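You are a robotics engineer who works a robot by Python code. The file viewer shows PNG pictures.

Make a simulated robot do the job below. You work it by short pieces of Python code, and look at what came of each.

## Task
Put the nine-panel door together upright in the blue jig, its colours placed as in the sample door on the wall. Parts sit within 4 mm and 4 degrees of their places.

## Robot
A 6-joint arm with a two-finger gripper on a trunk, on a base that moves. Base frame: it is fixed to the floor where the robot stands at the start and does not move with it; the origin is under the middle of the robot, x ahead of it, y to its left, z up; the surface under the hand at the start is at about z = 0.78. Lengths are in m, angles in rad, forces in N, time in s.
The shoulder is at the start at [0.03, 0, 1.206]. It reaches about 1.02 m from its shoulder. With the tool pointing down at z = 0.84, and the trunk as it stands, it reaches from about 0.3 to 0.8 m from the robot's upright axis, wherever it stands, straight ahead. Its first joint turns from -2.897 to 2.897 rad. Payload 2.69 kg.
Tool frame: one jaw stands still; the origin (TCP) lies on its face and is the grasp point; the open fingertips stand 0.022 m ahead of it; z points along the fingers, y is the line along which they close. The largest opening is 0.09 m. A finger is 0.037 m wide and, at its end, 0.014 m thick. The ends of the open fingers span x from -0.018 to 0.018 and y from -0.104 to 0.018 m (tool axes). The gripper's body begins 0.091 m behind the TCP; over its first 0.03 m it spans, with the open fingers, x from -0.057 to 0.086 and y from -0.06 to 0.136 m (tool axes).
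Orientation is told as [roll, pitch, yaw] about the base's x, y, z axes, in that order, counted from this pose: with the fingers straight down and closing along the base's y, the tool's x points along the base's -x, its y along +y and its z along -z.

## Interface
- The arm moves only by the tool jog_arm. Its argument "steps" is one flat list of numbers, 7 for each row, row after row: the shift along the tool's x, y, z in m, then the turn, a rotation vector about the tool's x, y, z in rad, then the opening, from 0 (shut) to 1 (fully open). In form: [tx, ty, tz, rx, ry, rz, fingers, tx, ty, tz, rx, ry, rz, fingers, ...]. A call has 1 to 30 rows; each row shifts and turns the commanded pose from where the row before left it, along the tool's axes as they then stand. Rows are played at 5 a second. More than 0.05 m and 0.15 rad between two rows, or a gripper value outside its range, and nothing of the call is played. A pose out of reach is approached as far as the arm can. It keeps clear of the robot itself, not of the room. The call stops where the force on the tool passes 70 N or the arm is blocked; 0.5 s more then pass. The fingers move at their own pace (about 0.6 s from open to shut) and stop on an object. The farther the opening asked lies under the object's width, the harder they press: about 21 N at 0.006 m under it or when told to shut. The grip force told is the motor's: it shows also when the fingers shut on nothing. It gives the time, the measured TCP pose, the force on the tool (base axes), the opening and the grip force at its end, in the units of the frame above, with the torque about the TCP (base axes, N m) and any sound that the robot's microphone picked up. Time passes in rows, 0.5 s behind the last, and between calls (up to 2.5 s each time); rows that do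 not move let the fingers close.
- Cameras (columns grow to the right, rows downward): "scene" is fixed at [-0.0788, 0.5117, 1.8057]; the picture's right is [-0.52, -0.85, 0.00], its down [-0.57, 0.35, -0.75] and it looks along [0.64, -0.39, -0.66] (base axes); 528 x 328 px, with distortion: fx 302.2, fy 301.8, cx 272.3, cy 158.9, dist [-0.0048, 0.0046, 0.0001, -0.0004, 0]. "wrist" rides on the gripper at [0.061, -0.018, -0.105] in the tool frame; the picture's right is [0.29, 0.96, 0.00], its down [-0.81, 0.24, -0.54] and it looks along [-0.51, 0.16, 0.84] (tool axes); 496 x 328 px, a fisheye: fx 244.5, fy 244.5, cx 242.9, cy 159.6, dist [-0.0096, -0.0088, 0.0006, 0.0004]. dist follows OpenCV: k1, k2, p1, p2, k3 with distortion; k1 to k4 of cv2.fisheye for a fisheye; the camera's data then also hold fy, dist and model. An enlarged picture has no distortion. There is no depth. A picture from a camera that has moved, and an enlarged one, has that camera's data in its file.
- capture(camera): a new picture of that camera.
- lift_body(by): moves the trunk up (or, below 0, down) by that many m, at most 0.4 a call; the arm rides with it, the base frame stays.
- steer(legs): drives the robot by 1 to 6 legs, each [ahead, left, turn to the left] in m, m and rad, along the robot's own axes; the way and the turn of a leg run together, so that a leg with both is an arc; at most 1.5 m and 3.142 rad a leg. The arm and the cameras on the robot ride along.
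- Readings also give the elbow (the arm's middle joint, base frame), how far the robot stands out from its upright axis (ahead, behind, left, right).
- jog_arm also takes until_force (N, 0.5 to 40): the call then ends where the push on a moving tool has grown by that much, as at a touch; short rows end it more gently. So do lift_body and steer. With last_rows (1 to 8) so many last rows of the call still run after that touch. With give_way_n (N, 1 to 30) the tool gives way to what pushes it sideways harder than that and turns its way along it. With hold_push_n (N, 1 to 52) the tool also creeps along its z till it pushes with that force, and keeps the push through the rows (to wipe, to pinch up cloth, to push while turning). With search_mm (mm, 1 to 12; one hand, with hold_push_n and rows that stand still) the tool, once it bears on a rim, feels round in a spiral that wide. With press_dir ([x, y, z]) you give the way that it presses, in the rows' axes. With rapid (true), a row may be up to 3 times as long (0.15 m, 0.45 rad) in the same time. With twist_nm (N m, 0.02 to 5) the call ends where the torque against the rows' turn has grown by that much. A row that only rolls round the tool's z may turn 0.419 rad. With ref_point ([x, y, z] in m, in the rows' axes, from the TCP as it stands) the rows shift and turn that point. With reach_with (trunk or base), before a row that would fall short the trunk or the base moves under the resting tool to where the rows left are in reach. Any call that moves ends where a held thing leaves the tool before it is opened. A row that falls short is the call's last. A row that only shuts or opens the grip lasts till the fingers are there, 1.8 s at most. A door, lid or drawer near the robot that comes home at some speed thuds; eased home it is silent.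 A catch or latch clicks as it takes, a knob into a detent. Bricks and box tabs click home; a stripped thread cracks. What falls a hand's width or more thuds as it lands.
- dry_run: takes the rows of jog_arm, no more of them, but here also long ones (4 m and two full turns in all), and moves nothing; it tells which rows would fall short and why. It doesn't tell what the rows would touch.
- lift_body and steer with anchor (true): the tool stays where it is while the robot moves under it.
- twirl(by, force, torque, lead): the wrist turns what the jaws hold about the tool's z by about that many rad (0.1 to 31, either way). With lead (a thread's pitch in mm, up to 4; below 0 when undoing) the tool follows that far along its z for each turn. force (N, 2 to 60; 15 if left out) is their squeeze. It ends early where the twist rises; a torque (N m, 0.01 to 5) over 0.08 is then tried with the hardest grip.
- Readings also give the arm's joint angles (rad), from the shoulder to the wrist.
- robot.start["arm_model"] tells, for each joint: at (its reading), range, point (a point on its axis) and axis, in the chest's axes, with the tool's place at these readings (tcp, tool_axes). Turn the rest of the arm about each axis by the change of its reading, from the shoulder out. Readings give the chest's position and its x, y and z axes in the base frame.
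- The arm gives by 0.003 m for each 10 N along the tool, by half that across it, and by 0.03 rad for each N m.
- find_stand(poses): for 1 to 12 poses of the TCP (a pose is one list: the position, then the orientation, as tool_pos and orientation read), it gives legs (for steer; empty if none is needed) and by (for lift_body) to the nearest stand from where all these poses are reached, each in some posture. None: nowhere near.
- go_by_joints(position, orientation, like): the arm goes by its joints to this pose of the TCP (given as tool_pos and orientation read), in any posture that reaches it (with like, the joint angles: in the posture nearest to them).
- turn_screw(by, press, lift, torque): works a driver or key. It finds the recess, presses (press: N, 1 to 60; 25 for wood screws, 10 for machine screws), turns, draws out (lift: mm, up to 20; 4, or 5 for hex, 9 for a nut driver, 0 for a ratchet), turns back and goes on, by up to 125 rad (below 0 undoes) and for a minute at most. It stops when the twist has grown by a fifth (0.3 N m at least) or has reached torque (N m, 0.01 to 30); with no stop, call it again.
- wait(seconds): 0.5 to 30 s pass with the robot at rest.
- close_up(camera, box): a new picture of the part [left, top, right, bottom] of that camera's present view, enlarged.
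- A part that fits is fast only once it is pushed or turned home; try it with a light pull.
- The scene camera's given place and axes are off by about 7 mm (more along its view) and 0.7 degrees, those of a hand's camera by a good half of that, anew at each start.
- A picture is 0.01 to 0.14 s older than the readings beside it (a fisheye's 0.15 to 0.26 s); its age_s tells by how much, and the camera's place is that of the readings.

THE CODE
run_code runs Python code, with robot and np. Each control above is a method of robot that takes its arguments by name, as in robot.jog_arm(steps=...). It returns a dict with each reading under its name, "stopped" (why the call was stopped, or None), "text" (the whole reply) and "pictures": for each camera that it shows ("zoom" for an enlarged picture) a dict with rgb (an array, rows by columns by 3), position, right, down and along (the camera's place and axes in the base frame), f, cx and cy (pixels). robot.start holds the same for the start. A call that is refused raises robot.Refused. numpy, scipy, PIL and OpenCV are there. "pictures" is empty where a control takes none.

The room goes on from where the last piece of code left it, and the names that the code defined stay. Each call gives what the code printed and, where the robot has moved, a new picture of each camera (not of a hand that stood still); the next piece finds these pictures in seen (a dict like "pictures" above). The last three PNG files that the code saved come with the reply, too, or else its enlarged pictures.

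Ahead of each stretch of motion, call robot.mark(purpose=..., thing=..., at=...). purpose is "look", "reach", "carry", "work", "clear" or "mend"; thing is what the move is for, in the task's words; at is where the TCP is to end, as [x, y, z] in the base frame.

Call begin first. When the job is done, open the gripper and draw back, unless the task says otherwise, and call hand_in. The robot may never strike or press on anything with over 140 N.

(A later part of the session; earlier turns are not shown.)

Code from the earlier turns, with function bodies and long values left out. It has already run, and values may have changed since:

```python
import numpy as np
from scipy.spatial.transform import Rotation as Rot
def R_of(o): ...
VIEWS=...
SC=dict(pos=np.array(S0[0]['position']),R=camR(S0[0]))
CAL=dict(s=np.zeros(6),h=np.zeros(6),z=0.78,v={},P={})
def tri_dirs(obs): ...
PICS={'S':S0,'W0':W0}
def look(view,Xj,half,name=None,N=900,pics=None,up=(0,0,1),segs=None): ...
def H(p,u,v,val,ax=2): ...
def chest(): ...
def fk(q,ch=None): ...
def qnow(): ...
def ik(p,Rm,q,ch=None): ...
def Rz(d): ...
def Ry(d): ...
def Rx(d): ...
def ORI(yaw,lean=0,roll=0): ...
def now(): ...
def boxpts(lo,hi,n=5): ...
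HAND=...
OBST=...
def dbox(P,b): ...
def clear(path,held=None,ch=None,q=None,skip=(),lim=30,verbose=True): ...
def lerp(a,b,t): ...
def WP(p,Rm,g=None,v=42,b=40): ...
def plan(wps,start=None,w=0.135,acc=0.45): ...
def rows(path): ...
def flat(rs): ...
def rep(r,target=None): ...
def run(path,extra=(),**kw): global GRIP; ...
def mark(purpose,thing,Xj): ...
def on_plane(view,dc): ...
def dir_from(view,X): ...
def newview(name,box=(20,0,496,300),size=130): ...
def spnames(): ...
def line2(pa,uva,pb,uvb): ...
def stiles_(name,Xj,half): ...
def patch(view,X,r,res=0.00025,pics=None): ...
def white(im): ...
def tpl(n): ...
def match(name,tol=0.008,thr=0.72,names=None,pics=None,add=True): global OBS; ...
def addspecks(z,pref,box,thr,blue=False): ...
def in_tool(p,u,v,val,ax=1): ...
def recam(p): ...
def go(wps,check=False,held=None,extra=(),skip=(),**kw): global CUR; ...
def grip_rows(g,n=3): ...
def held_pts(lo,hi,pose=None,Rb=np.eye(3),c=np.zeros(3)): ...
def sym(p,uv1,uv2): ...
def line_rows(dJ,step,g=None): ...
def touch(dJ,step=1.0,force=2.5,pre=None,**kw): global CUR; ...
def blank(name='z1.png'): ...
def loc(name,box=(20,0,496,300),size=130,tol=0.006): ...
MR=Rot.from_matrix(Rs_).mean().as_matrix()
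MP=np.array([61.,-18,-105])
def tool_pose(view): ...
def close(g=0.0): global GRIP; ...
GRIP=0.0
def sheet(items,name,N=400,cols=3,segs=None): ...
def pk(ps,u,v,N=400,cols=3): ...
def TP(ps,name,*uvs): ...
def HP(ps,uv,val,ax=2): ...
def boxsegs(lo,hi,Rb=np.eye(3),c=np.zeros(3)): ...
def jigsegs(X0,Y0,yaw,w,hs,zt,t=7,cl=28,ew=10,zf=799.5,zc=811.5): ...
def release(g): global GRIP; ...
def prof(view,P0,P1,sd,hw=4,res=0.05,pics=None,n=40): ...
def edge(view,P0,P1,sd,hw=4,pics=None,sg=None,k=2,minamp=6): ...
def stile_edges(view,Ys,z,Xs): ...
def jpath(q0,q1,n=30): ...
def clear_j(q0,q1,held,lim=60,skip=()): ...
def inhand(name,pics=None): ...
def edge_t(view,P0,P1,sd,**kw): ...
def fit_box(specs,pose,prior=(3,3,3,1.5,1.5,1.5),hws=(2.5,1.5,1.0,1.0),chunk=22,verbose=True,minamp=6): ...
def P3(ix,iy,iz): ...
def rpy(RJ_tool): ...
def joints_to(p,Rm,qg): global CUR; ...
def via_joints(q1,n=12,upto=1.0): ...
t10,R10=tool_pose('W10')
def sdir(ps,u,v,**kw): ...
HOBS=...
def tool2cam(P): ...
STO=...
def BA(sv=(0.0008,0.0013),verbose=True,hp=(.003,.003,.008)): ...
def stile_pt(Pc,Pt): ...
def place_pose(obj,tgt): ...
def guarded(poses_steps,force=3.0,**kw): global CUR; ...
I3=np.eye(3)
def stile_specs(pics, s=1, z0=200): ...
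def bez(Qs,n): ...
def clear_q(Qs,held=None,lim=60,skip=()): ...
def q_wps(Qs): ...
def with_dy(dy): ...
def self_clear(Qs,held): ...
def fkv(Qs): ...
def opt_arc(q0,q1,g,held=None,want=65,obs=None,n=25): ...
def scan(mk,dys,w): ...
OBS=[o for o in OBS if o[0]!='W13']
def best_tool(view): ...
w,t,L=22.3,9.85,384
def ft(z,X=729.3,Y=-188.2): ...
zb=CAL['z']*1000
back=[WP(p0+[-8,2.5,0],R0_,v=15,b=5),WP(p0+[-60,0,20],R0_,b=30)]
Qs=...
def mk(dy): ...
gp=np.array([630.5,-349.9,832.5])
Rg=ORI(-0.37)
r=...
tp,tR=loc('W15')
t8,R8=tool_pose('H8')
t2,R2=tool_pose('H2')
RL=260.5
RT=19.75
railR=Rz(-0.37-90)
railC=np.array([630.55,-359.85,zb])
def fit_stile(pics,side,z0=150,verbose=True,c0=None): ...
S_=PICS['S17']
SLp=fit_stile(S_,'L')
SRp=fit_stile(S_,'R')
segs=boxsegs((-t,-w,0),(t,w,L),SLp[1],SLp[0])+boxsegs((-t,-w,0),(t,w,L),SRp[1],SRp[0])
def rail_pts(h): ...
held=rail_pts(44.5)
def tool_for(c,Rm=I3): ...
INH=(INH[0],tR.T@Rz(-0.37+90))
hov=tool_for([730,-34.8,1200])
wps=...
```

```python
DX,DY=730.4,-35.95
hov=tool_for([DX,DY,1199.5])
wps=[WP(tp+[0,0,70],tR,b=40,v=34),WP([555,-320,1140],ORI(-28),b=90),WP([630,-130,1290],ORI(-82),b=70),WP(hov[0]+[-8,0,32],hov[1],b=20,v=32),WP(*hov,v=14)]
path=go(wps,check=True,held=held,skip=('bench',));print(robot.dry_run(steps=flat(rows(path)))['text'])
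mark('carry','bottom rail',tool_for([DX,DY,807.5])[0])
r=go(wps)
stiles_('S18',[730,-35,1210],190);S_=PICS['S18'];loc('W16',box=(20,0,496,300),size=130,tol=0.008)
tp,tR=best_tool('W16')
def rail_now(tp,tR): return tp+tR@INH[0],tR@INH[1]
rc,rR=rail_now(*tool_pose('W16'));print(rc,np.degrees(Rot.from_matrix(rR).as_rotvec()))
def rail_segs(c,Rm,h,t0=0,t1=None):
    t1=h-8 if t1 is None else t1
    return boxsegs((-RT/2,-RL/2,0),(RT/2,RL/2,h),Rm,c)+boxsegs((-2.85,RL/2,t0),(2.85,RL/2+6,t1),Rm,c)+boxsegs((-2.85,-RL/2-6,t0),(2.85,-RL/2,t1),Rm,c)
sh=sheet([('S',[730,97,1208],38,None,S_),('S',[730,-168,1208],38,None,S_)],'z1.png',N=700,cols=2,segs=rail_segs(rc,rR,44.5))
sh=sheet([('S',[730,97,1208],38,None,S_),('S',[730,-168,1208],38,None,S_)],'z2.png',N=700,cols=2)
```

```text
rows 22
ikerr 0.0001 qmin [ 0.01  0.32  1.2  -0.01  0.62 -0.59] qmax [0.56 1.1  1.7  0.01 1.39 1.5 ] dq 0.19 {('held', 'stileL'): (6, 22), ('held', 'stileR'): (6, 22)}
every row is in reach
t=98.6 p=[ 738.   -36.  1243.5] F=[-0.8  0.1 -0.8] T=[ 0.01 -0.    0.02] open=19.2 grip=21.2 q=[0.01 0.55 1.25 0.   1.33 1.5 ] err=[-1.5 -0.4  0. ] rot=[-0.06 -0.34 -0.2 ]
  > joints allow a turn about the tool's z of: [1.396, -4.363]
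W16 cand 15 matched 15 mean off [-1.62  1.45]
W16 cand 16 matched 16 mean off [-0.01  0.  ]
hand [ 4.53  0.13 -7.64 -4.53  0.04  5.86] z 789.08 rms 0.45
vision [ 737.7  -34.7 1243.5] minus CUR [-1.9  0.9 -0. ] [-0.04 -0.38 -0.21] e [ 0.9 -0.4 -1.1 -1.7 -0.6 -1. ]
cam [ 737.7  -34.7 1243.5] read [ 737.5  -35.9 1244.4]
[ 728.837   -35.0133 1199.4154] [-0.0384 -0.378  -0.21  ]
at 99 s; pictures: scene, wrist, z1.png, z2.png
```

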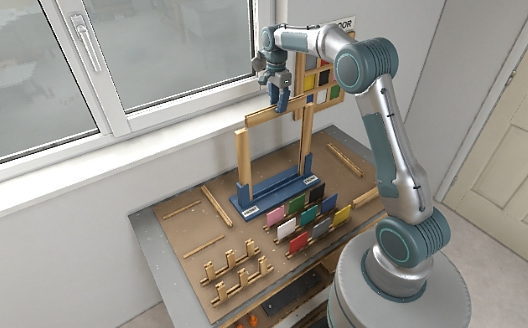

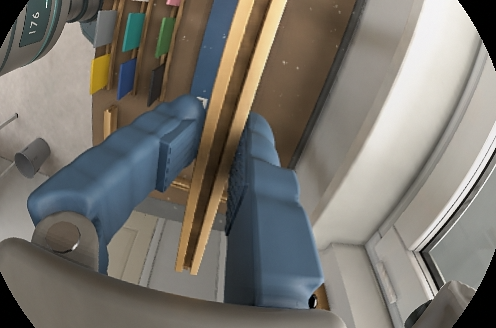

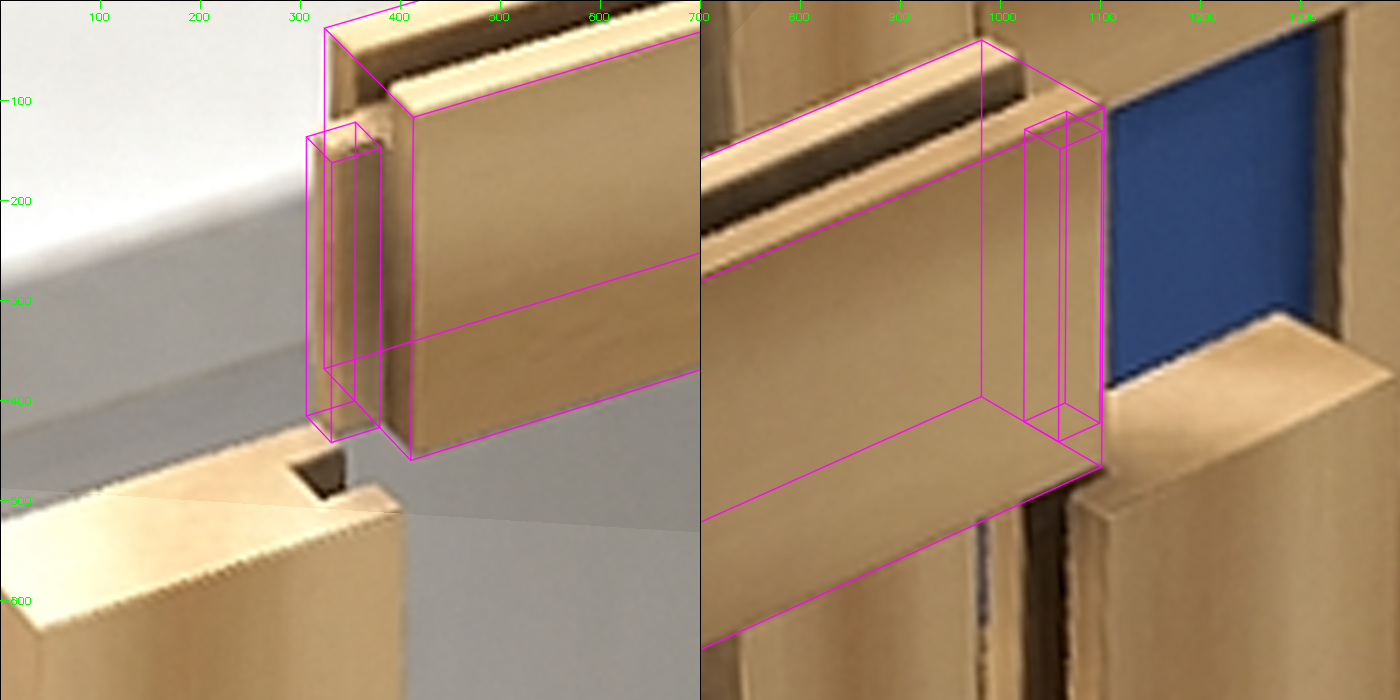

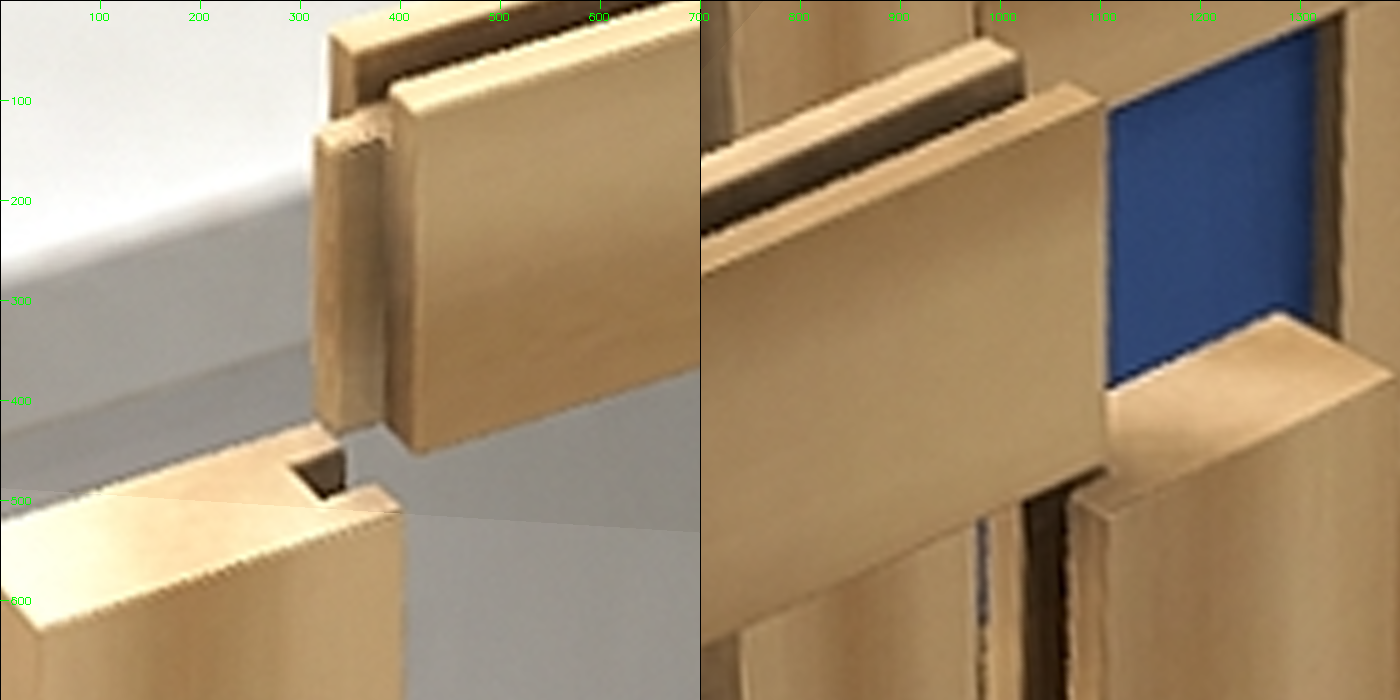

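```python
def rail_specs(pics,h,top_groove=True):
    a,l=RT/2,RL/2
    return [('S',pics,(-a,l-2,0),(-a,l-70,0)),('S',pics,(-a,-l+2,0),(-a,-l+50,0)),('S',pics,(a,l-2,h),(a,l-60,h)),('S',pics,(a,-l+2,h),(a,-l+45,h)),
            ('S',pics,(-a,l,2),(-a,l,h-2)),('S',pics,(-a,-l,3),(-a,-l,h-2)),('S',pics,(a,l,h-9),(a,l,h-1))]
c_,R_=fit_box(rail_specs(S_,44.5),(rc,rR),prior=(0.6,0.6,0.5,0.2,0.15,0.12),hws=(2,1.5,1,1),chunk=20);print(c_,np.degrees(Rot.from_matrix(R_).as_rotvec()))
SLp=fit_stile(S_,'L',z0=280,verbose=False);SRp=fit_stile(S_,'R',z0=280,verbose=False)
sh=sheet([('S',[730,97,1208],38,None,S_),('S',[730,-168,1208],38,None,S_)],'z1.png',N=700,cols=2,segs=rail_segs(c_,R_,44.5,t1=37.5)+boxsegs((-t,-w,300),(t,w,L),SLp[1],SLp[0])+boxsegs((-t,-w,300),(t,w,L),SRp[1],SRp[0]))
```

```text
shift [-0.09 -0.37  0.28] +- [0.37 0.29 0.29] rot [-0.04 -0.01 -0.02] +- [0.07 0.14 0.07]
 res {0: (3, -0.05), 1: (2, -0.36), 2: (3, 0.05), 3: (2, 0.05), 4: (2, 0.07), 5: (2, -0.04), 6: (1, -0.25)}
[ 728.7485  -35.3844 1199.6971] [-0.0741 -0.3848 -0.231 ]
L foot [730.22 118.03 807.62] top [ 730.6   117.34 1191.62] rot [ 0.1   0.06 -0.18]
R foot [ 729.82 -189.39  807.62] top [ 730.51 -189.57 1191.62] rot [ 0.03  0.1  -0.31]
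at 99 s; pictures: z1.png
```

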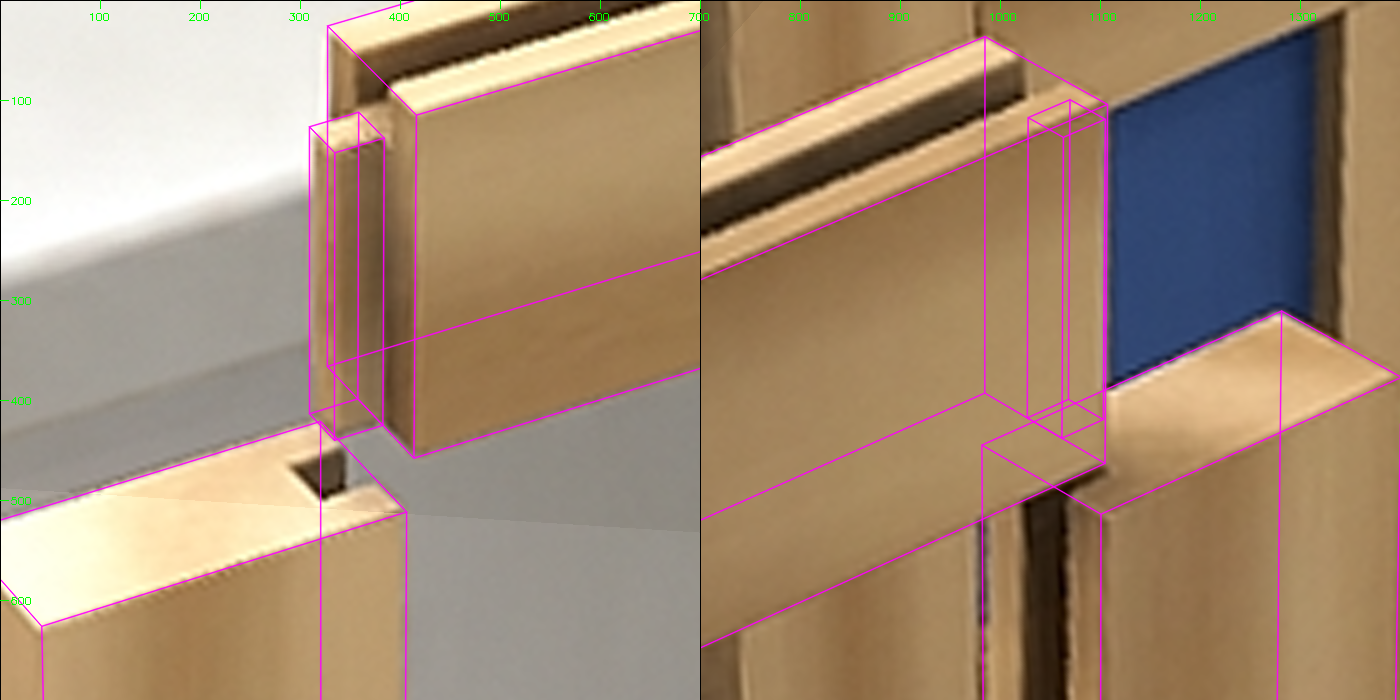

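```python
CUR=tool_pose('W16');obj=(c_,R_);DX,DY=730.5,-36.1
def ft(z,X=DX,Y=DY): return place_pose(obj,(np.array([X,Y,z]),I3))
PA,PB,PC=ft(1195),ft(1186),ft(1165);PD,PE,PF,PG=ft(830,730.0,-35.8),ft(819,730.0,-35.8),ft(812,730.0,-35.8),ft(802,730.0,-35.8)
r=guarded([(*PA,2.5),(*PB,1.3),(*PC,5)],force=3.0)
print('rail z',1165+CUR[0][2]-PC[0][2])
```

```text
t=100.9 p=[ 738.1  -37.3 1234.4] F=[-0.3  0.1 -1.8] T=[ 0.02 -0.01 -0.01] open=19.2 grip=20.9 q=[0.01 0.56 1.25 0.   1.32 1.49] err=[-1.6 -1.9  0. ] rot=[-0.21 -0.07  0.29]
  STOPPED: stopped in row 9: the force on the tool changed by as much as was asked; the commanded pose now lies on the row's line, as far along as the tool got
  > joints allow a turn about the tool's z of: [1.396, -4.363]
  > stopped in row 9: the force on the tool changed by as much as was asked; the commanded pose now lies on the row's line, as far along as the tool got
rail z 1190.6570475270246
at 101 s; pictures: scene, wrist
```

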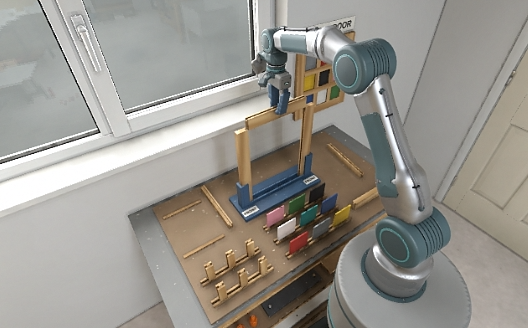

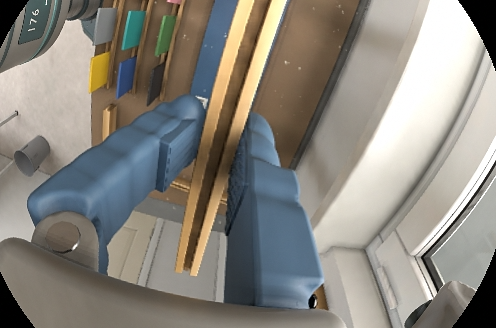

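```python
stiles_('S19',[730,-35,1210],190);S_=PICS['S19'];loc('W17',box=(20,0,496,300),size=130,tol=0.008)
rc,rR=rail_now(*tool_pose('W17'));print(rc,np.degrees(Rot.from_matrix(rR).as_rotvec()))
c_,R_=fit_box(rail_specs(S_,44.5),(rc,rR),prior=(0.8,0.8,0.8,0.4,0.15,0.12),hws=(2,1.5,1,1),chunk=20);print(c_,np.degrees(Rot.from_matrix(R_).as_rotvec()))
SLp=fit_stile(S_,'L',z0=280,verbose=False);SRp=fit_stile(S_,'R',z0=280,verbose=False)
sh=sheet([('S',[730,97,1198],26,None,S_),('S',[730,-168,1198],26,None,S_)],'z2.png',N=700,cols=2)
```

```text
W17 cand 16 matched 16 mean off [0.12 3.51]
W17 cand 16 matched 16 mean off [0.06 1.68]
hand [ 4.5   0.28 -7.6  -4.55 -0.02  5.79] z 789.17 rms 0.44
vision [ 738.9  -36.7 1235.3] minus CUR [-0.8 -1.3  0.9] [-0.2   0.05  0.29] e [-0.8 -2.4 -0.6 -1.4 -0.8 -1. ]
[ 729.7598  -37.1915 1191.278 ] [-0.1634  0.0566  0.3108]
shift [0.35 0.16 0.23] +- [0.5  0.37 0.39] rot [-0.47 -0.01  0.05] +- [0.08 0.14 0.07]
 res {0: (3, -0.05), 1: (2, -0.41), 2: (3, 0.05), 3: (2, 0.04), 4: (2, 0.06), 5: (2, 0.01), 6: (1, -0.24)}
[ 730.1123  -37.029  1191.5038] [-0.637   0.0484  0.3605]
L foot [730.27 118.09 807.62] top [ 730.68  117.41 1191.62] rot [ 0.1   0.06 -0.04]
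R foot [ 730.01 -189.57  807.63] top [ 730.54 -190.03 1191.63] rot [ 0.07  0.08 -0.85]
at 101 s; pictures: z2.png
```

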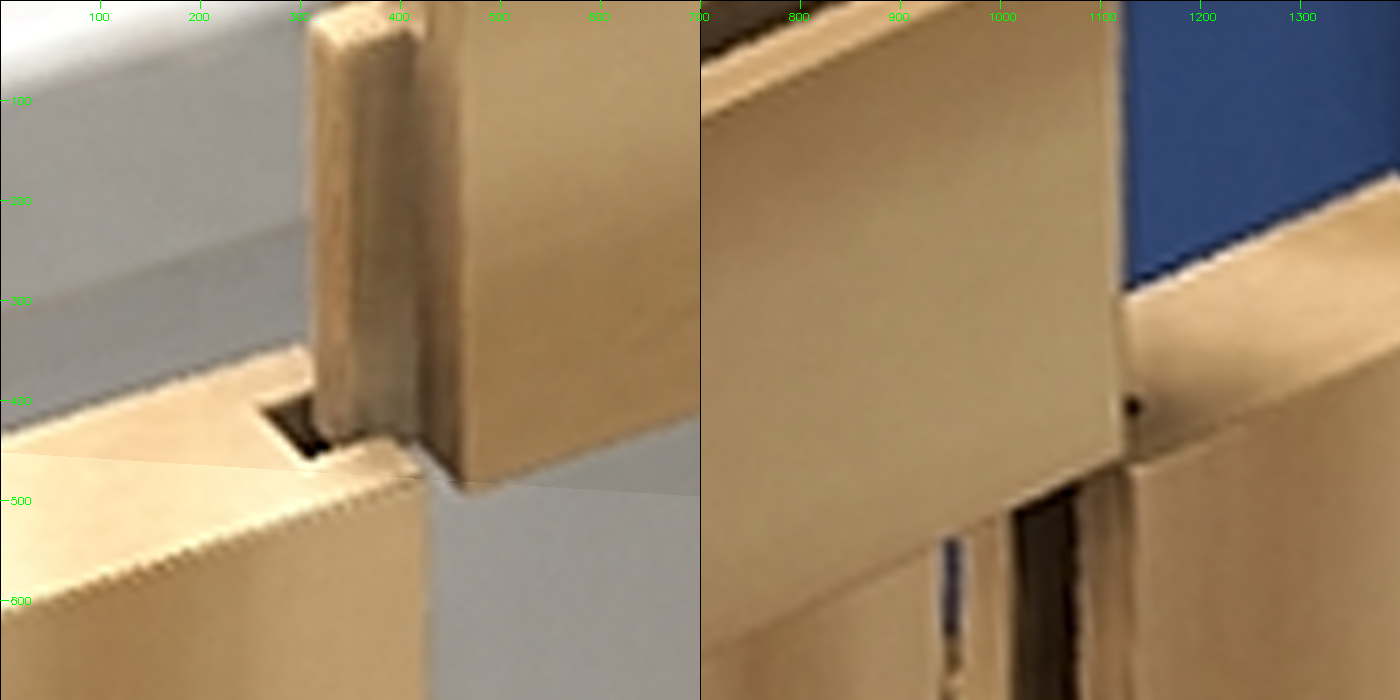

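```python
import inspect
def BA(sv=(0.001,0.0015),verbose=True,hp=(.003,.003,.008)):
    names=sorted({o[1] for o in OBS});vs=sorted({o[0] for o in OBS if o[0][0]!='S'}|{o[0] for o in HOBS})
    vi={v:i+1 for i,v in enumerate(vs)};ni={n:i for i,n in enumerate(names)}
    oi=np.array([0 if o[0][0]=='S' else vi[o[0]] for o in OBS]);pi=np.array([ni[o[1]] for o in OBS]);D=np.array([o[2] for o in OBS])
    sig=np.array([o[3] if len(o)>3 else (0.00012 if o[0][0]=='S' else 0.0004) for o in OBS])
    E1=np.cross(D,[0,1,0]);E1/=np.linalg.norm(E1,axis=1)[:,None];E2=np.cross(D,E1)
    onpl=np.array([n.startswith('sp') for n in names])
    P0=[CAL['P'][n] if n in CAL['P'] else tri_dirs([(o[0],o[2]) for o in OBS if o[1]==n])[0] for n in names]
    hn=sorted(CAL['hp']);nv=len(vs);k1=13+6*nv;k2=k1+3*len(hn);k3=k2+6
    x0=np.concatenate([CAL['s'],CAL['h'],[CAL['z']]]+[CAL['v'].get(v,np.zeros(6)) for v in vs]+[CAL['hp'][n]/1000 for n in hn]+[CAL['st']]+P0)
    Mm=np.mean([R_of(V['ori']).T@(V['pos']-V['tcp']) for V in VIEWS.values()],0)
    e0=np.array([np.r_[VIEWS[v]['tcp']+R_of(VIEWS[v]['ori'])@Mm-VIEWS[v]['pos'],Rot.from_matrix(R_of(VIEWS[v]['ori'])@MR@VIEWS[v]['R'].T).as_rotvec()]*0.5 for v in vs])
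    VP=np.array([VIEWS[v]['pos'] for v in vs]);VR=np.array([VIEWS[v]['R'] for v in vs]);wt=np.ones((len(OBS),1))
    def f(x):
        e=x[13:k1].reshape(-1,6);P=x[k3:].reshape(-1,3);Re=Rot.from_rotvec(e[:,3:]).as_matrix()@VR
        so,sR=SC['pos']+SC['R']@x[:3],SC['R']@Rot.from_rotvec(x[3:6]).as_matrix()
        O=np.r_[[so],VP+VR@x[6:9]+e[:,:3]];Rm=np.r_[[sR],Re@Rot.from_rotvec(x[9:12]).as_matrix()]
        Q=np.einsum('nij,ni->nj',Rm[oi],P[pi]-O[oi]);Q/=np.linalg.norm(Q,axis=1)[:,None]
        r=np.stack([(Q*E1).sum(1),(Q*E2).sum(1)],1)/sig[:,None]*wt
        ex=[]
        for v,n,d in HOBS:
            i=vi[v]-1;X=VP[i]+e[i,:3]+Re[i]@MR.T@(x[k1+3*hn.index(n):k1+3*hn.index(n)+3]-MP/1000);q=sR.T@(X-so);ex.append((q[:2]/q[2]-d[:2]/d[2])/0.00025)
        for v,Pc,d,Pt in STO:
            i=vi[v];dP=MR.T@(x[k2:k2+3]+np.cross(x[k2+3:k3],Pt/1000));q=sR.T@(O[i]+Rm[i]@(Pc/1000+dP)-so);ex.append((q[:2]/q[2]-d[:2]/d[2])/0.0003)
        pr=[x[:3]/[.004,.004,.009],x[3:6]/0.008,x[6:9]/hp,x[9:12]/0.005,[(x[12]-0.783)/0.008],(P[onpl,2]-x[12])/0.00005,((e-e0)/np.repeat(sv,3)).ravel(),x[k2:k3]/[.001,.0002,.0007,.008,.005,.0015],(x[k1:k2]-x0[k1:k2])/0.05]
        return np.concatenate([r.ravel()]+ex+pr)
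    x=x0.copy();n2=2*len(OBS)
    for it in range(8):
        if it>0:
            raw=f(x)[:n2].reshape(-1,2)/wt;wt=1/np.sqrt(1+(raw**2).sum(1,keepdims=True)/4)
        r0=f(x);Jm=np.zeros((len(r0),len(x)))
        for k in range(k3):
            y=x.copy();y[k]+=1e-6;Jm[:,k]=(f(y)-r0)/1e-6
        npl=np.where(onpl)[0];o0=n2+2*len(HOBS)+2*len(STO)+13
        for a_ in range(3):
            y=x.copy();y[k3+a_::3]+=1e-6;d=(f(y)-r0)/1e-6
            Jm[np.arange(n2),k3+3*np.repeat(pi,2)+a_]=d[:n2];Jm[o0+np.arange(len(npl)),k3+3*npl+a_]=d[o0:o0+len(npl)]
        Hh=Jm.T@Jm+np.eye(len(x));dx=-np.linalg.solve(Hh,Jm.T@r0);x+=dx
        if it>1 and np.abs(dx).max()<2e-5: break
    CAL.update(s=x[:6],h=x[6:12],z=x[12],st=x[k2:k3]);CAL['v'].update({v:x[13+6*i:19+6*i] for i,v in enumerate(vs)});CAL['hp']={n:x[k1+3*i:k1+3*i+3]*1000 for i,n in enumerate(hn)}
    CAL['P'].update({n:x[k3+3*i:k3+3*i+3] for n,i in ni.items()})
    r0=f(x);sd=np.sqrt(np.diag(np.linalg.inv(Hh)));r=r0[:n2].reshape(-1,2)
    if verbose:
        print('rms',np.sqrt((r**2).mean()),'n',len(OBS),'cost',(r0**2).sum());print('scene',x[:6]*1000,'+-',sd[:6]*1000);print('hand',x[6:12]*1000,'+-',sd[6:12]*1000);print('z',x[12],sd[12])
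        for i,v in enumerate(vs): print(v,((CAL['v'][v]-e0[i])*1000).round(1),(oi==vi[v]).sum(),np.sqrt((r[oi==vi[v]]**2).mean()).round(2) if (oi==vi[v]).any() else '')
    return r
match('W13',tol=0.008,thr=0.6);r=BA(verbose=False);match('W13',tol=0.003,thr=0.6);match('W17',tol=0.004,thr=0.6);r=BA()
zb=CAL['z']*1000
t15,R15=tool_pose('W15')
for v in ('W16','W17'):
    rc,rR=rail_now(*tool_pose(v));print(v,rc,np.degrees(Rot.from_matrix(rR).as_rotvec()))
    print([(x,edge_t(v,[x-8,0.8,-0.5+x*0.006],[x+8,0.8,-0.5+x*0.006],[0,1,0],k=1,hw=1.5),edge_t(v,[x-8,-18.9,-0.5+x*0.006],[x+8,-18.9,-0.5+x*0.006],[0,1,0],k=1,hw=1.5)) for x in (50,-60,-115)],edge_t(v,[-130.7,-0.5,-1.3],[-130.7,-4,-1.3],[1,0,0],sg=0.3,k=1))
v='W15';print([(x,edge_t(v,[x-8,0.8,-0.5+x*0.006],[x+8,0.8,-0.5+x*0.006],[0,1,0],k=1,hw=1.5),edge_t(v,[x-8,-18.9,-0.5+x*0.006],[x+8,-18.9,-0.5+x*0.006],[0,1,0],k=1,hw=1.5)) for x in (50,-60,-115)],edge_t(v,[-130.7,-0.5,-1.3],[-130.7,-4,-1.3],[1,0,0],sg=0.3,k=1))
```

```text
W13 cand 14 matched 13 mean off [-5.83 -0.76]
W13 cand 21 matched 21 mean off [-0.23  0.01]
W17 cand 16 matched 16 mean off [-0.01  0.01]
rms 0.338348111796219 n 286 cost 205.302524528108
scene [-5.9199 -4.3481 -3.0198 12.4648 -4.3226 -0.9999] +- [0.7954 0.6265 0.9811 0.3081 0.6345 0.5357]
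hand [ 4.3645  0.0546 -7.639  -4.0019  0.5435  5.3535] +- [0.2976 0.469  0.5953 0.4569 0.5829 0.7477]
z 0.7892654208900924 0.0007531805485835782
H2 [-0.5  0.3 -0.3  0.5  0.5  0.2] 0 
W0 [ 0.3 -0.2  0.5  0.1 -1.   0. ] 37 0.23
W1 [-2.2  0.1  2.   0.1 -4.  -0.4] 42 0.42
W10 [ 0.2  0.3  0.8  2.7 -3.4  0.2] 6 0.36
W11 [-0.1 -0.8  0.9  2.8 -2.4 -1.9] 12 0.31
W12 [-0.4 -0.6  0.2  0.8 -0.3 -0.6] 8 0.22
W13 [ 1.8  1.2 -3.8 -2.5 -7.3  5.5] 21 0.38
W14 [ 0.6 -0.5  0.6  1.1  1.6 -1. ] 17 0.19
W15 [ 0.2  0.7  0.1 -0.9 -0.1 -0.5] 11 0.46
W16 [ 0.5  0.2 -0.7 -1.1 -0.5 -0.9] 16 0.25
W17 [ 0.4 -1.2 -0.1 -1.3  0.8 -0.9] 16 0.35
W2 [ 0.5  0.6 -0.6  0.2  0.1 -1.6] 10 0.52
W3 [-0.2  0.2 -0.1  0.3 -0.1  0.5] 4 0.1
W4 [-0.7 -0.5 -0.1  0.4 -0.6 -0.7] 9 0.31
W5 [0.3 1.2 0.4 0.7 0.6 1. ] 6 0.42
W8 [-0.8 -0.4 -0.3 -0.8 -0.6  0.7] 8 0.26
W9 [-0.3 -0.8  0.  -0.2 -0.   1.3] 5 0.22
W16 [ 728.8714  -35.1687 1199.7358] [-0.0638 -0.3705 -0.2282]
[(50, [(-0.05, -149)], [(0.25, 58)]), (-60, [(-0.2, -101)], [(0.25, 49)]), (-115, [(-0.25, -64)], [(0.25, 43)])] [(0.8, 41)]
W17 [ 729.7944  -37.5686 1191.5811] [-0.1982  0.0699  0.2904]
[(50, [(-0.15, -128)], [(0.2, 61)]), (-60, [(-0.05, -102)], [(0.25, 48)]), (-115, [(0.0, -63)], [(0.3, 42)])] [(-1.25, 40)]
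[(50, [(-0.05, -48)], [(-0.2, 50)]), (-60, [(-0.25, -44)], [(0.2, 47)]), (-115, [(-0.35, -68)], [(0.15, 35)])] [(0.7, 71)]
at 101 s; pictures: none, as the robot has not moved
```

```python
OBS=[o for o in OBS if o[0]!='W13'];CAL['v'].pop('W13');r=BA(verbose=False)
tp,tR=tool_pose('W17');CUR=(tp,tR)
obj=(np.array([730.0,-37.15,1191.5]),Rot.from_rotvec(np.radians([-0.64,0.05,0.33])).as_matrix())
INH=(tR.T@(obj[0]-tp),tR.T@obj[1])
def ft(z,X=730.5,Y=-36.1,roll=0): return place_pose(obj,(np.array([X,Y,z]),Rx(roll)))
PA,PB,PC=ft(1192.3,roll=-0.64),ft(1186,roll=-0.64),ft(1165);PD,PE,PF,PG=ft(830,730.0,-35.8),ft(819,730.0,-35.8),ft(812,730.0,-35.8),ft(802,730.0,-35.8)
r=guarded([(*PA,1.0),(*PB,1.1),(*PC,5)],force=3.5)
print('rail z',1165+CUR[0][2]-PC[0][2])
```

```text
t=103.8 p=[ 738.7  -34.9 1209.6] F=[ 1.2  1.4 -0.4] T=[-0.22  0.    0.01] open=19.2 grip=20.5 q=[0.01 0.58 1.3  0.01 1.26 1.5 ] err=[-0.7  1.3  0.8] rot=[-0.42  0.11 -0.3 ]
  > joints allow a turn about the tool's z of: [1.396, -4.363]
rail z 1164.9999999999998
at 104 s; pictures: scene, wrist
```

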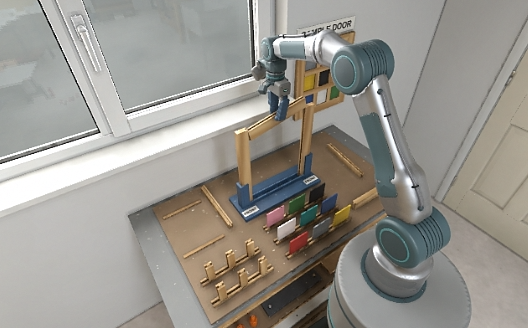

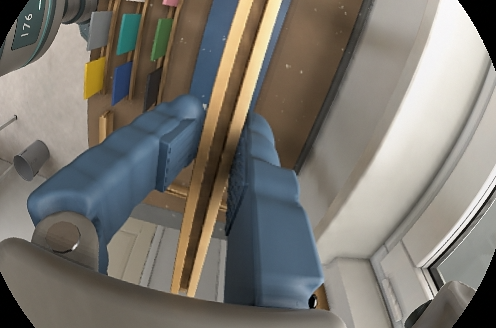

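```python
stiles_('S20',[730,-35,1190],200);S_=PICS['S20'];loc('W18',box=(20,0,496,300),size=130,tol=0.008)
a=look('S',[730,-35,1190],190,'z1.png',pics=S_,N=1000)
sh=sheet([('S',[730,97,1170],42,None,S_),('S',[730,-168,1205],34,None,S_)],'z2.png',N=700,cols=2)
```

```text
W18 cand 16 matched 16 mean off [0.36 0.95]
W18 cand 18 matched 18 mean off [-0.   -0.01]
hand [ 4.48  0.43 -7.65 -4.46  0.07  5.68] z 789.22 rms 0.33
vision [ 739.3  -34.3 1212.2] minus CUR [-0.   1.9  3.4] [-0.23  0.17 -0.16] e [-0.8 -1.   2.6 -0.1 -1.2 -0.6]
at 104 s; pictures: z1.png, z2.png
```

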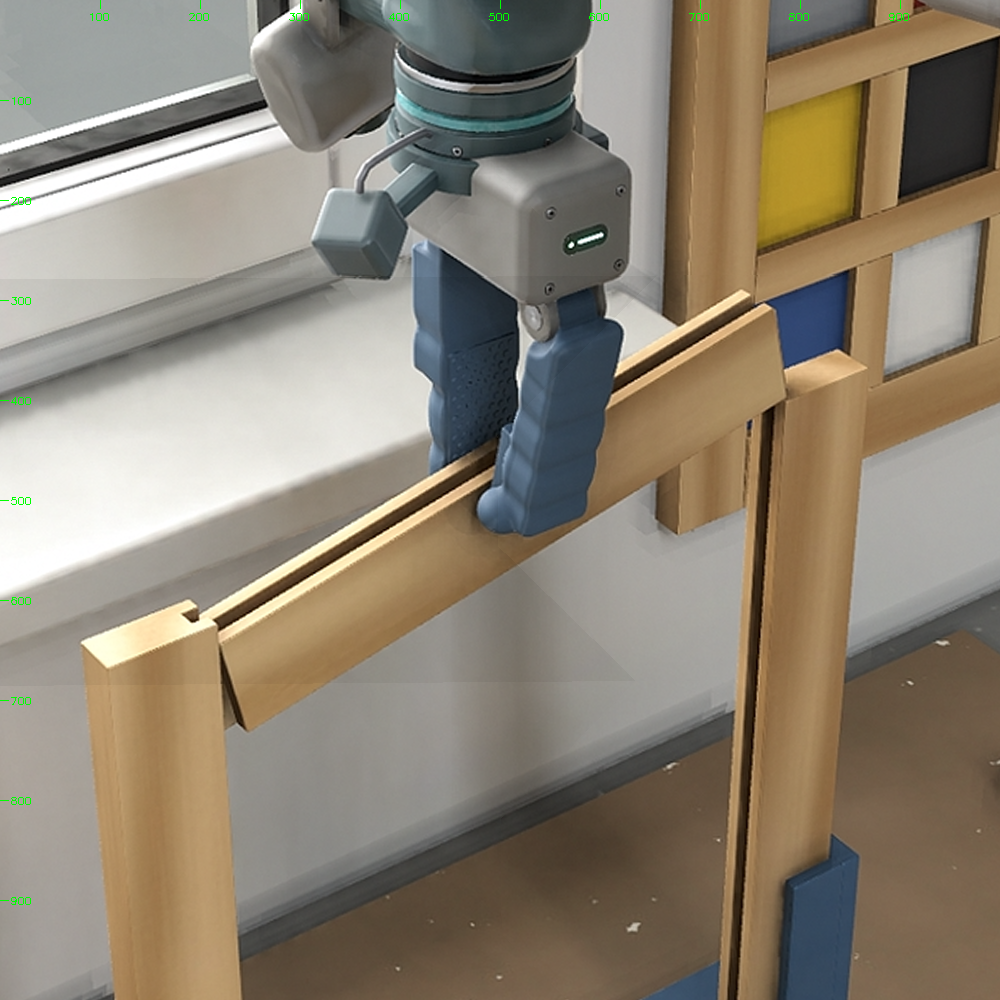

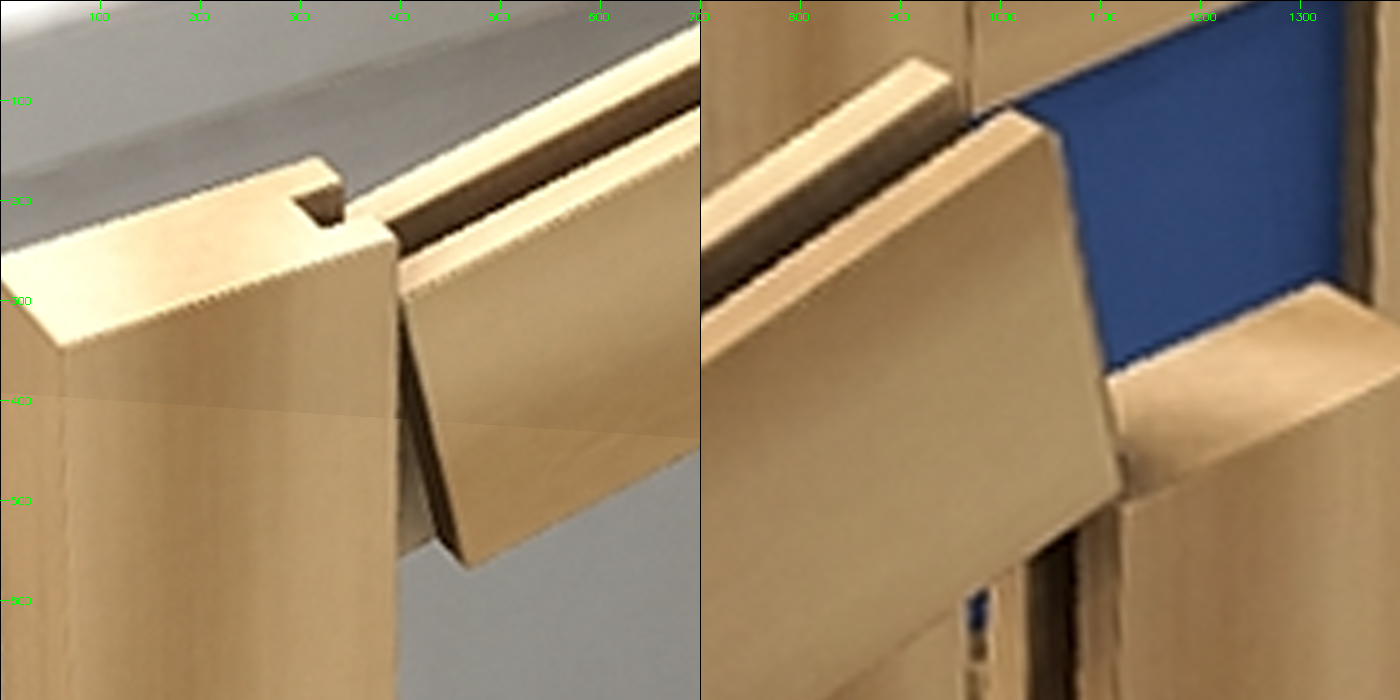

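```python
OBS=[o for o in OBS if o[0]!='W18'];e18=CAL['v'].pop('W18');r=BA(verbose=False)
def fit_stile2(pics,side,z0=140,z1=381,pr=(0.6,1.5,0.2,0.6,0.4,1.0),hws=(5,3,1.5,1)):
    w,t,L=22.3,9.87,384
    sp_=[('S',pics,(t,w,z1),(t,w,z0)),('S',pics,(-t,w,z1),(-t,w,z0)),('S',pics,(-t,-w,z1),(-t,-w,z0)),('S',pics,(t,w-2,L),(t,-w+2,L)),('S',pics,(-t,w-2,L),(-t,-w+2,L))]
    c=np.array([730.2,118.0,807.6]) if side=='L' else np.array([729.9,-189.3,807.6])
    c_,R_=fit_box(sp_,(c,I3),prior=pr,hws=hws,verbose=False)
    print(side,'foot',c_.round(2),'top',(c_+R_@[0,0,L]).round(2),'rot',np.degrees(Rot.from_matrix(R_).as_rotvec()).round(2));return c_,R_
S_=PICS['S20']+stiles_('S20b',[730,-35,950],200)
SLp=fit_stile2(S_,'L');SRp=fit_stile2(S_,'R')
print('right end',HP(sh,(1122,492),720.6,0) if False else H(sh[1],1122,492,720.6,0),H(sh[1],1057,135,720.6,0),'left end',H(sh[0],470,568,720.6,0),H(sh[0],410,296,720.6,0))
```

```text
L foot [730.27 118.08 807.55] top [ 730.81  117.43 1191.55] rot [0.1  0.08 0.28]
R foot [ 730.11 -187.5   807.62] top [ 729.34 -188.88 1191.61] rot [ 0.21 -0.1  -7.92]
right end [ 720.6 -169.1 1192.6] [ 720.6 -160.6 1235.6] left end [ 720.6   85.4 1139.1] [ 720.6   94.  1182.8]
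at 104 s; pictures: 527_zoom.png, 528_zoom.png, 529_zoom.png
```

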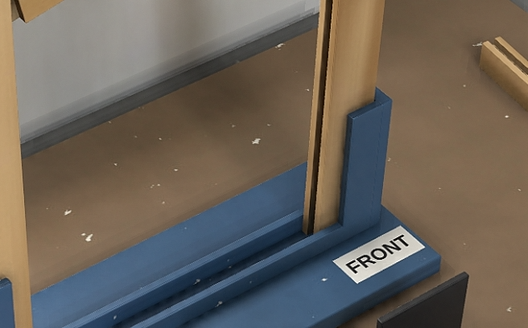

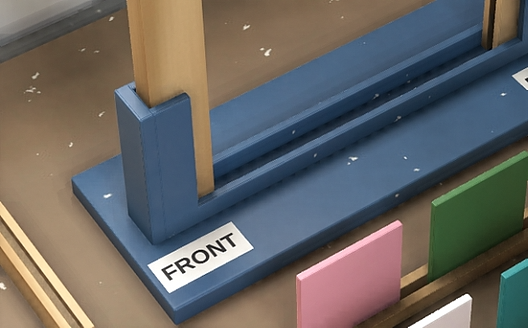

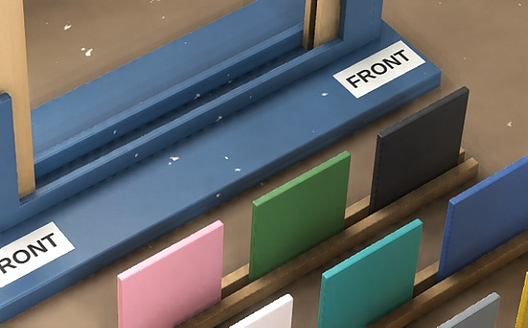

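```python
print(H(sh[1],1318,283,1191.6),H(sh[1],1125,507,1191.6),H(sh[0],396,233,1191.6),H(sh[0],62,345,1191.6))
def fit_stile2(pics,side,top,z0=140,z1=381,pr=(0.6,1.5,0.2,0.4,0.3,0.7),hws=(1.5,1.2,1)):
    w,t,L=22.3,9.87,384
    sp_=[('S',pics,(t,w,z1),(t,w,z0)),('S',pics,(-t,w,z1),(-t,w,z0)),('S',pics,(-t,-w,z1),(-t,-w,z0)),('S',pics,(t,w-2,L),(t,-w+2,L)),('S',pics,(-t,w-2,L),(-t,-w+2,L))]
    pv=np.array([730.2,118.0,936]) if side=='L' else np.array([729.9,-189.3,936]);d=np.array([*top,1191.6])-pv;d/=np.linalg.norm(d)
    R0_=Rot.from_rotvec(np.cross([0,0,1],d)).as_matrix()
    c_,R_=fit_box(sp_,(pv-d*128.4,R0_),prior=pr,hws=hws,verbose=False)
    print(side,'foot',c_.round(2),'top',(c_+R_@[0,0,L]).round(2),'rot',np.degrees(Rot.from_matrix(R_).as_rotvec()).round(2));return c_,R_
P=H(sh[1],1318,283,1191.6);SRp=fit_stile2(S_,'R',(P[0]-9.87,P[1]+22.3),z0=20)
c0=np.array([730.5,(-169.1+85.4)/2,(1192.6+1139.1)/2]);c_,R_=fit_box(rail_specs(S_,44.5),(c0,Rx(-11.8)),prior=(0.4,1.5,1.5,0.5,0.3,0.25),hws=(1.5,1.5,1,1),chunk=20);print(c_,np.degrees(Rot.from_matrix(R_).as_rotvec()))
tp,tR=best_tool('W18');print(CUR[0])
sh=sheet([('S',[730,97,1170],42,None,S_),('S',[730,-168,1205],34,None,S_)],'z2.png',N=700,cols=2,segs=rail_segs(c_,R_,44.5,t1=37.5)+boxsegs((-t,-w,300),(t,w,L),SLp[1],SLp[0])+boxsegs((-t,-w,300),(t,w,L),SRp[1],SRp[0]))
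```

```text
[ 739.  -212.1 1191.6] [ 719.6 -168.6 1191.6] [ 721.8   95.2 1191.6] [ 720.8  140.1 1191.6]
R foot [ 730.43 -189.46  807.59] top [ 730.22 -190.71 1191.59] rot [ 0.19 -0.03 -1.01]
shift [-0.08  0.32  0.  ] +- [0.37 0.31 0.33] rot [-0.16  0.09 -0.03] +- [0.11 0.25 0.11]
 res {0: (3, -0.1), 1: (2, -0.29), 2: (3, 0.1), 3: (2, 0.04), 4: (2, -0.02), 5: (2, -0.27), 6: (1, 0.38)}
[ 730.4229  -41.5349 1165.8504] [-11.9569   0.0977  -0.0247]
cam [ 740.1  -33.3 1209.6] read [ 738.4  -34.6 1210.5]
[ 739.3617  -36.2193 1208.7854]
at 104 s; pictures: z2.png
```

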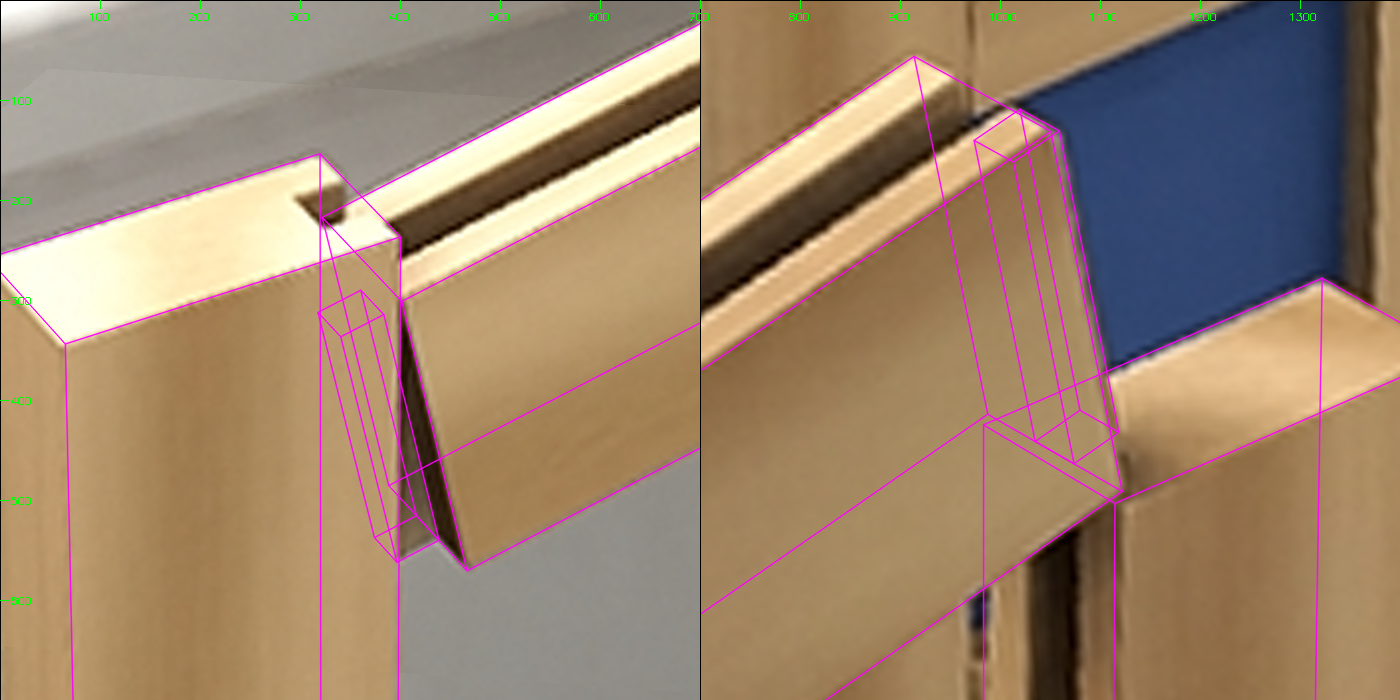

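```python
CUR=(tp,tR);obj=(c_,R_);INH=(tR.T@(c_-tp),tR.T@R_)
ZT=1192.8
def by_corner(th,Yr,zr,X=729.1):
    Rm=Rz(-0.05)@Rx(-th);return tool_for(np.array([X,Yr,zr])+Rm@[0,RL/2,0],Rm)
def settle(n=1): return grip_rows(GRIP,n)
wps=[WP(*by_corner(11.5,-168.2,1195.5,729.6),v=3,b=1),WP(*by_corner(9,-167.5,1196),v=7,b=3),WP(*by_corner(6,-165.7,1196),v=7,b=3),WP(*by_corner(3,-164.5,1195.5),v=6)]
mark('mend','bottom rail',wps[-1]['p'])
r=go(wps,w=0.05,extra=settle())
stiles_('S21',[730,-35,1200],190);S_=PICS['S21']
rc,rR=rail_now(*CUR);c_,R_=fit_box(rail_specs(S_,44.5),(rc,rR),prior=(0.7,0.7,0.7,0.5,0.3,0.25),hws=(2,1.5,1,1),chunk=20);print(c_,np.degrees(Rot.from_matrix(R_).as_rotvec()),'right corner',c_+R_@[0,-RL/2,0],'left',c_+R_@[0,RL/2,0])
sh=sheet([('S',[730,97,1198],26,None,S_),('S',[730,-168,1198],26,None,S_)],'z2.png',N=700,cols=2)
```

```text
t=105.5 p=[ 738.5  -35.8 1230.7] F=[ 1.  -0.5 -0.7] T=[ 0.03 -0.02  0.02] open=19.2 grip=20.6 q=[0.07 0.57 1.25 0.18 1.34 1.4 ] err=[ 0.6 -2.  -2.8] rot=[ 0.51 -0.09  0.03]
  > joints allow a turn about the tool's z of: [1.571, -4.363]
shift [-0.52 -0.77 -0.27] +- [0.46 0.35 0.37] rot [ 0.45 -0.16  0.05] +- [0.09 0.27 0.09]
 res {0: (3, 0.0), 1: (2, -0.33), 2: (3, -0.15), 3: (2, 0.07), 4: (2, 0.02), 5: (2, -0.0), 6: (1, -0.31)}
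[ 728.6899  -35.1956 1188.4092] [-2.5487 -0.1615 -0.0059] right corner [ 728.6684 -165.3168 1194.2012] left [ 728.7113   94.9255 1182.6172]
at 106 s; pictures: scene, wrist, z2.png
```

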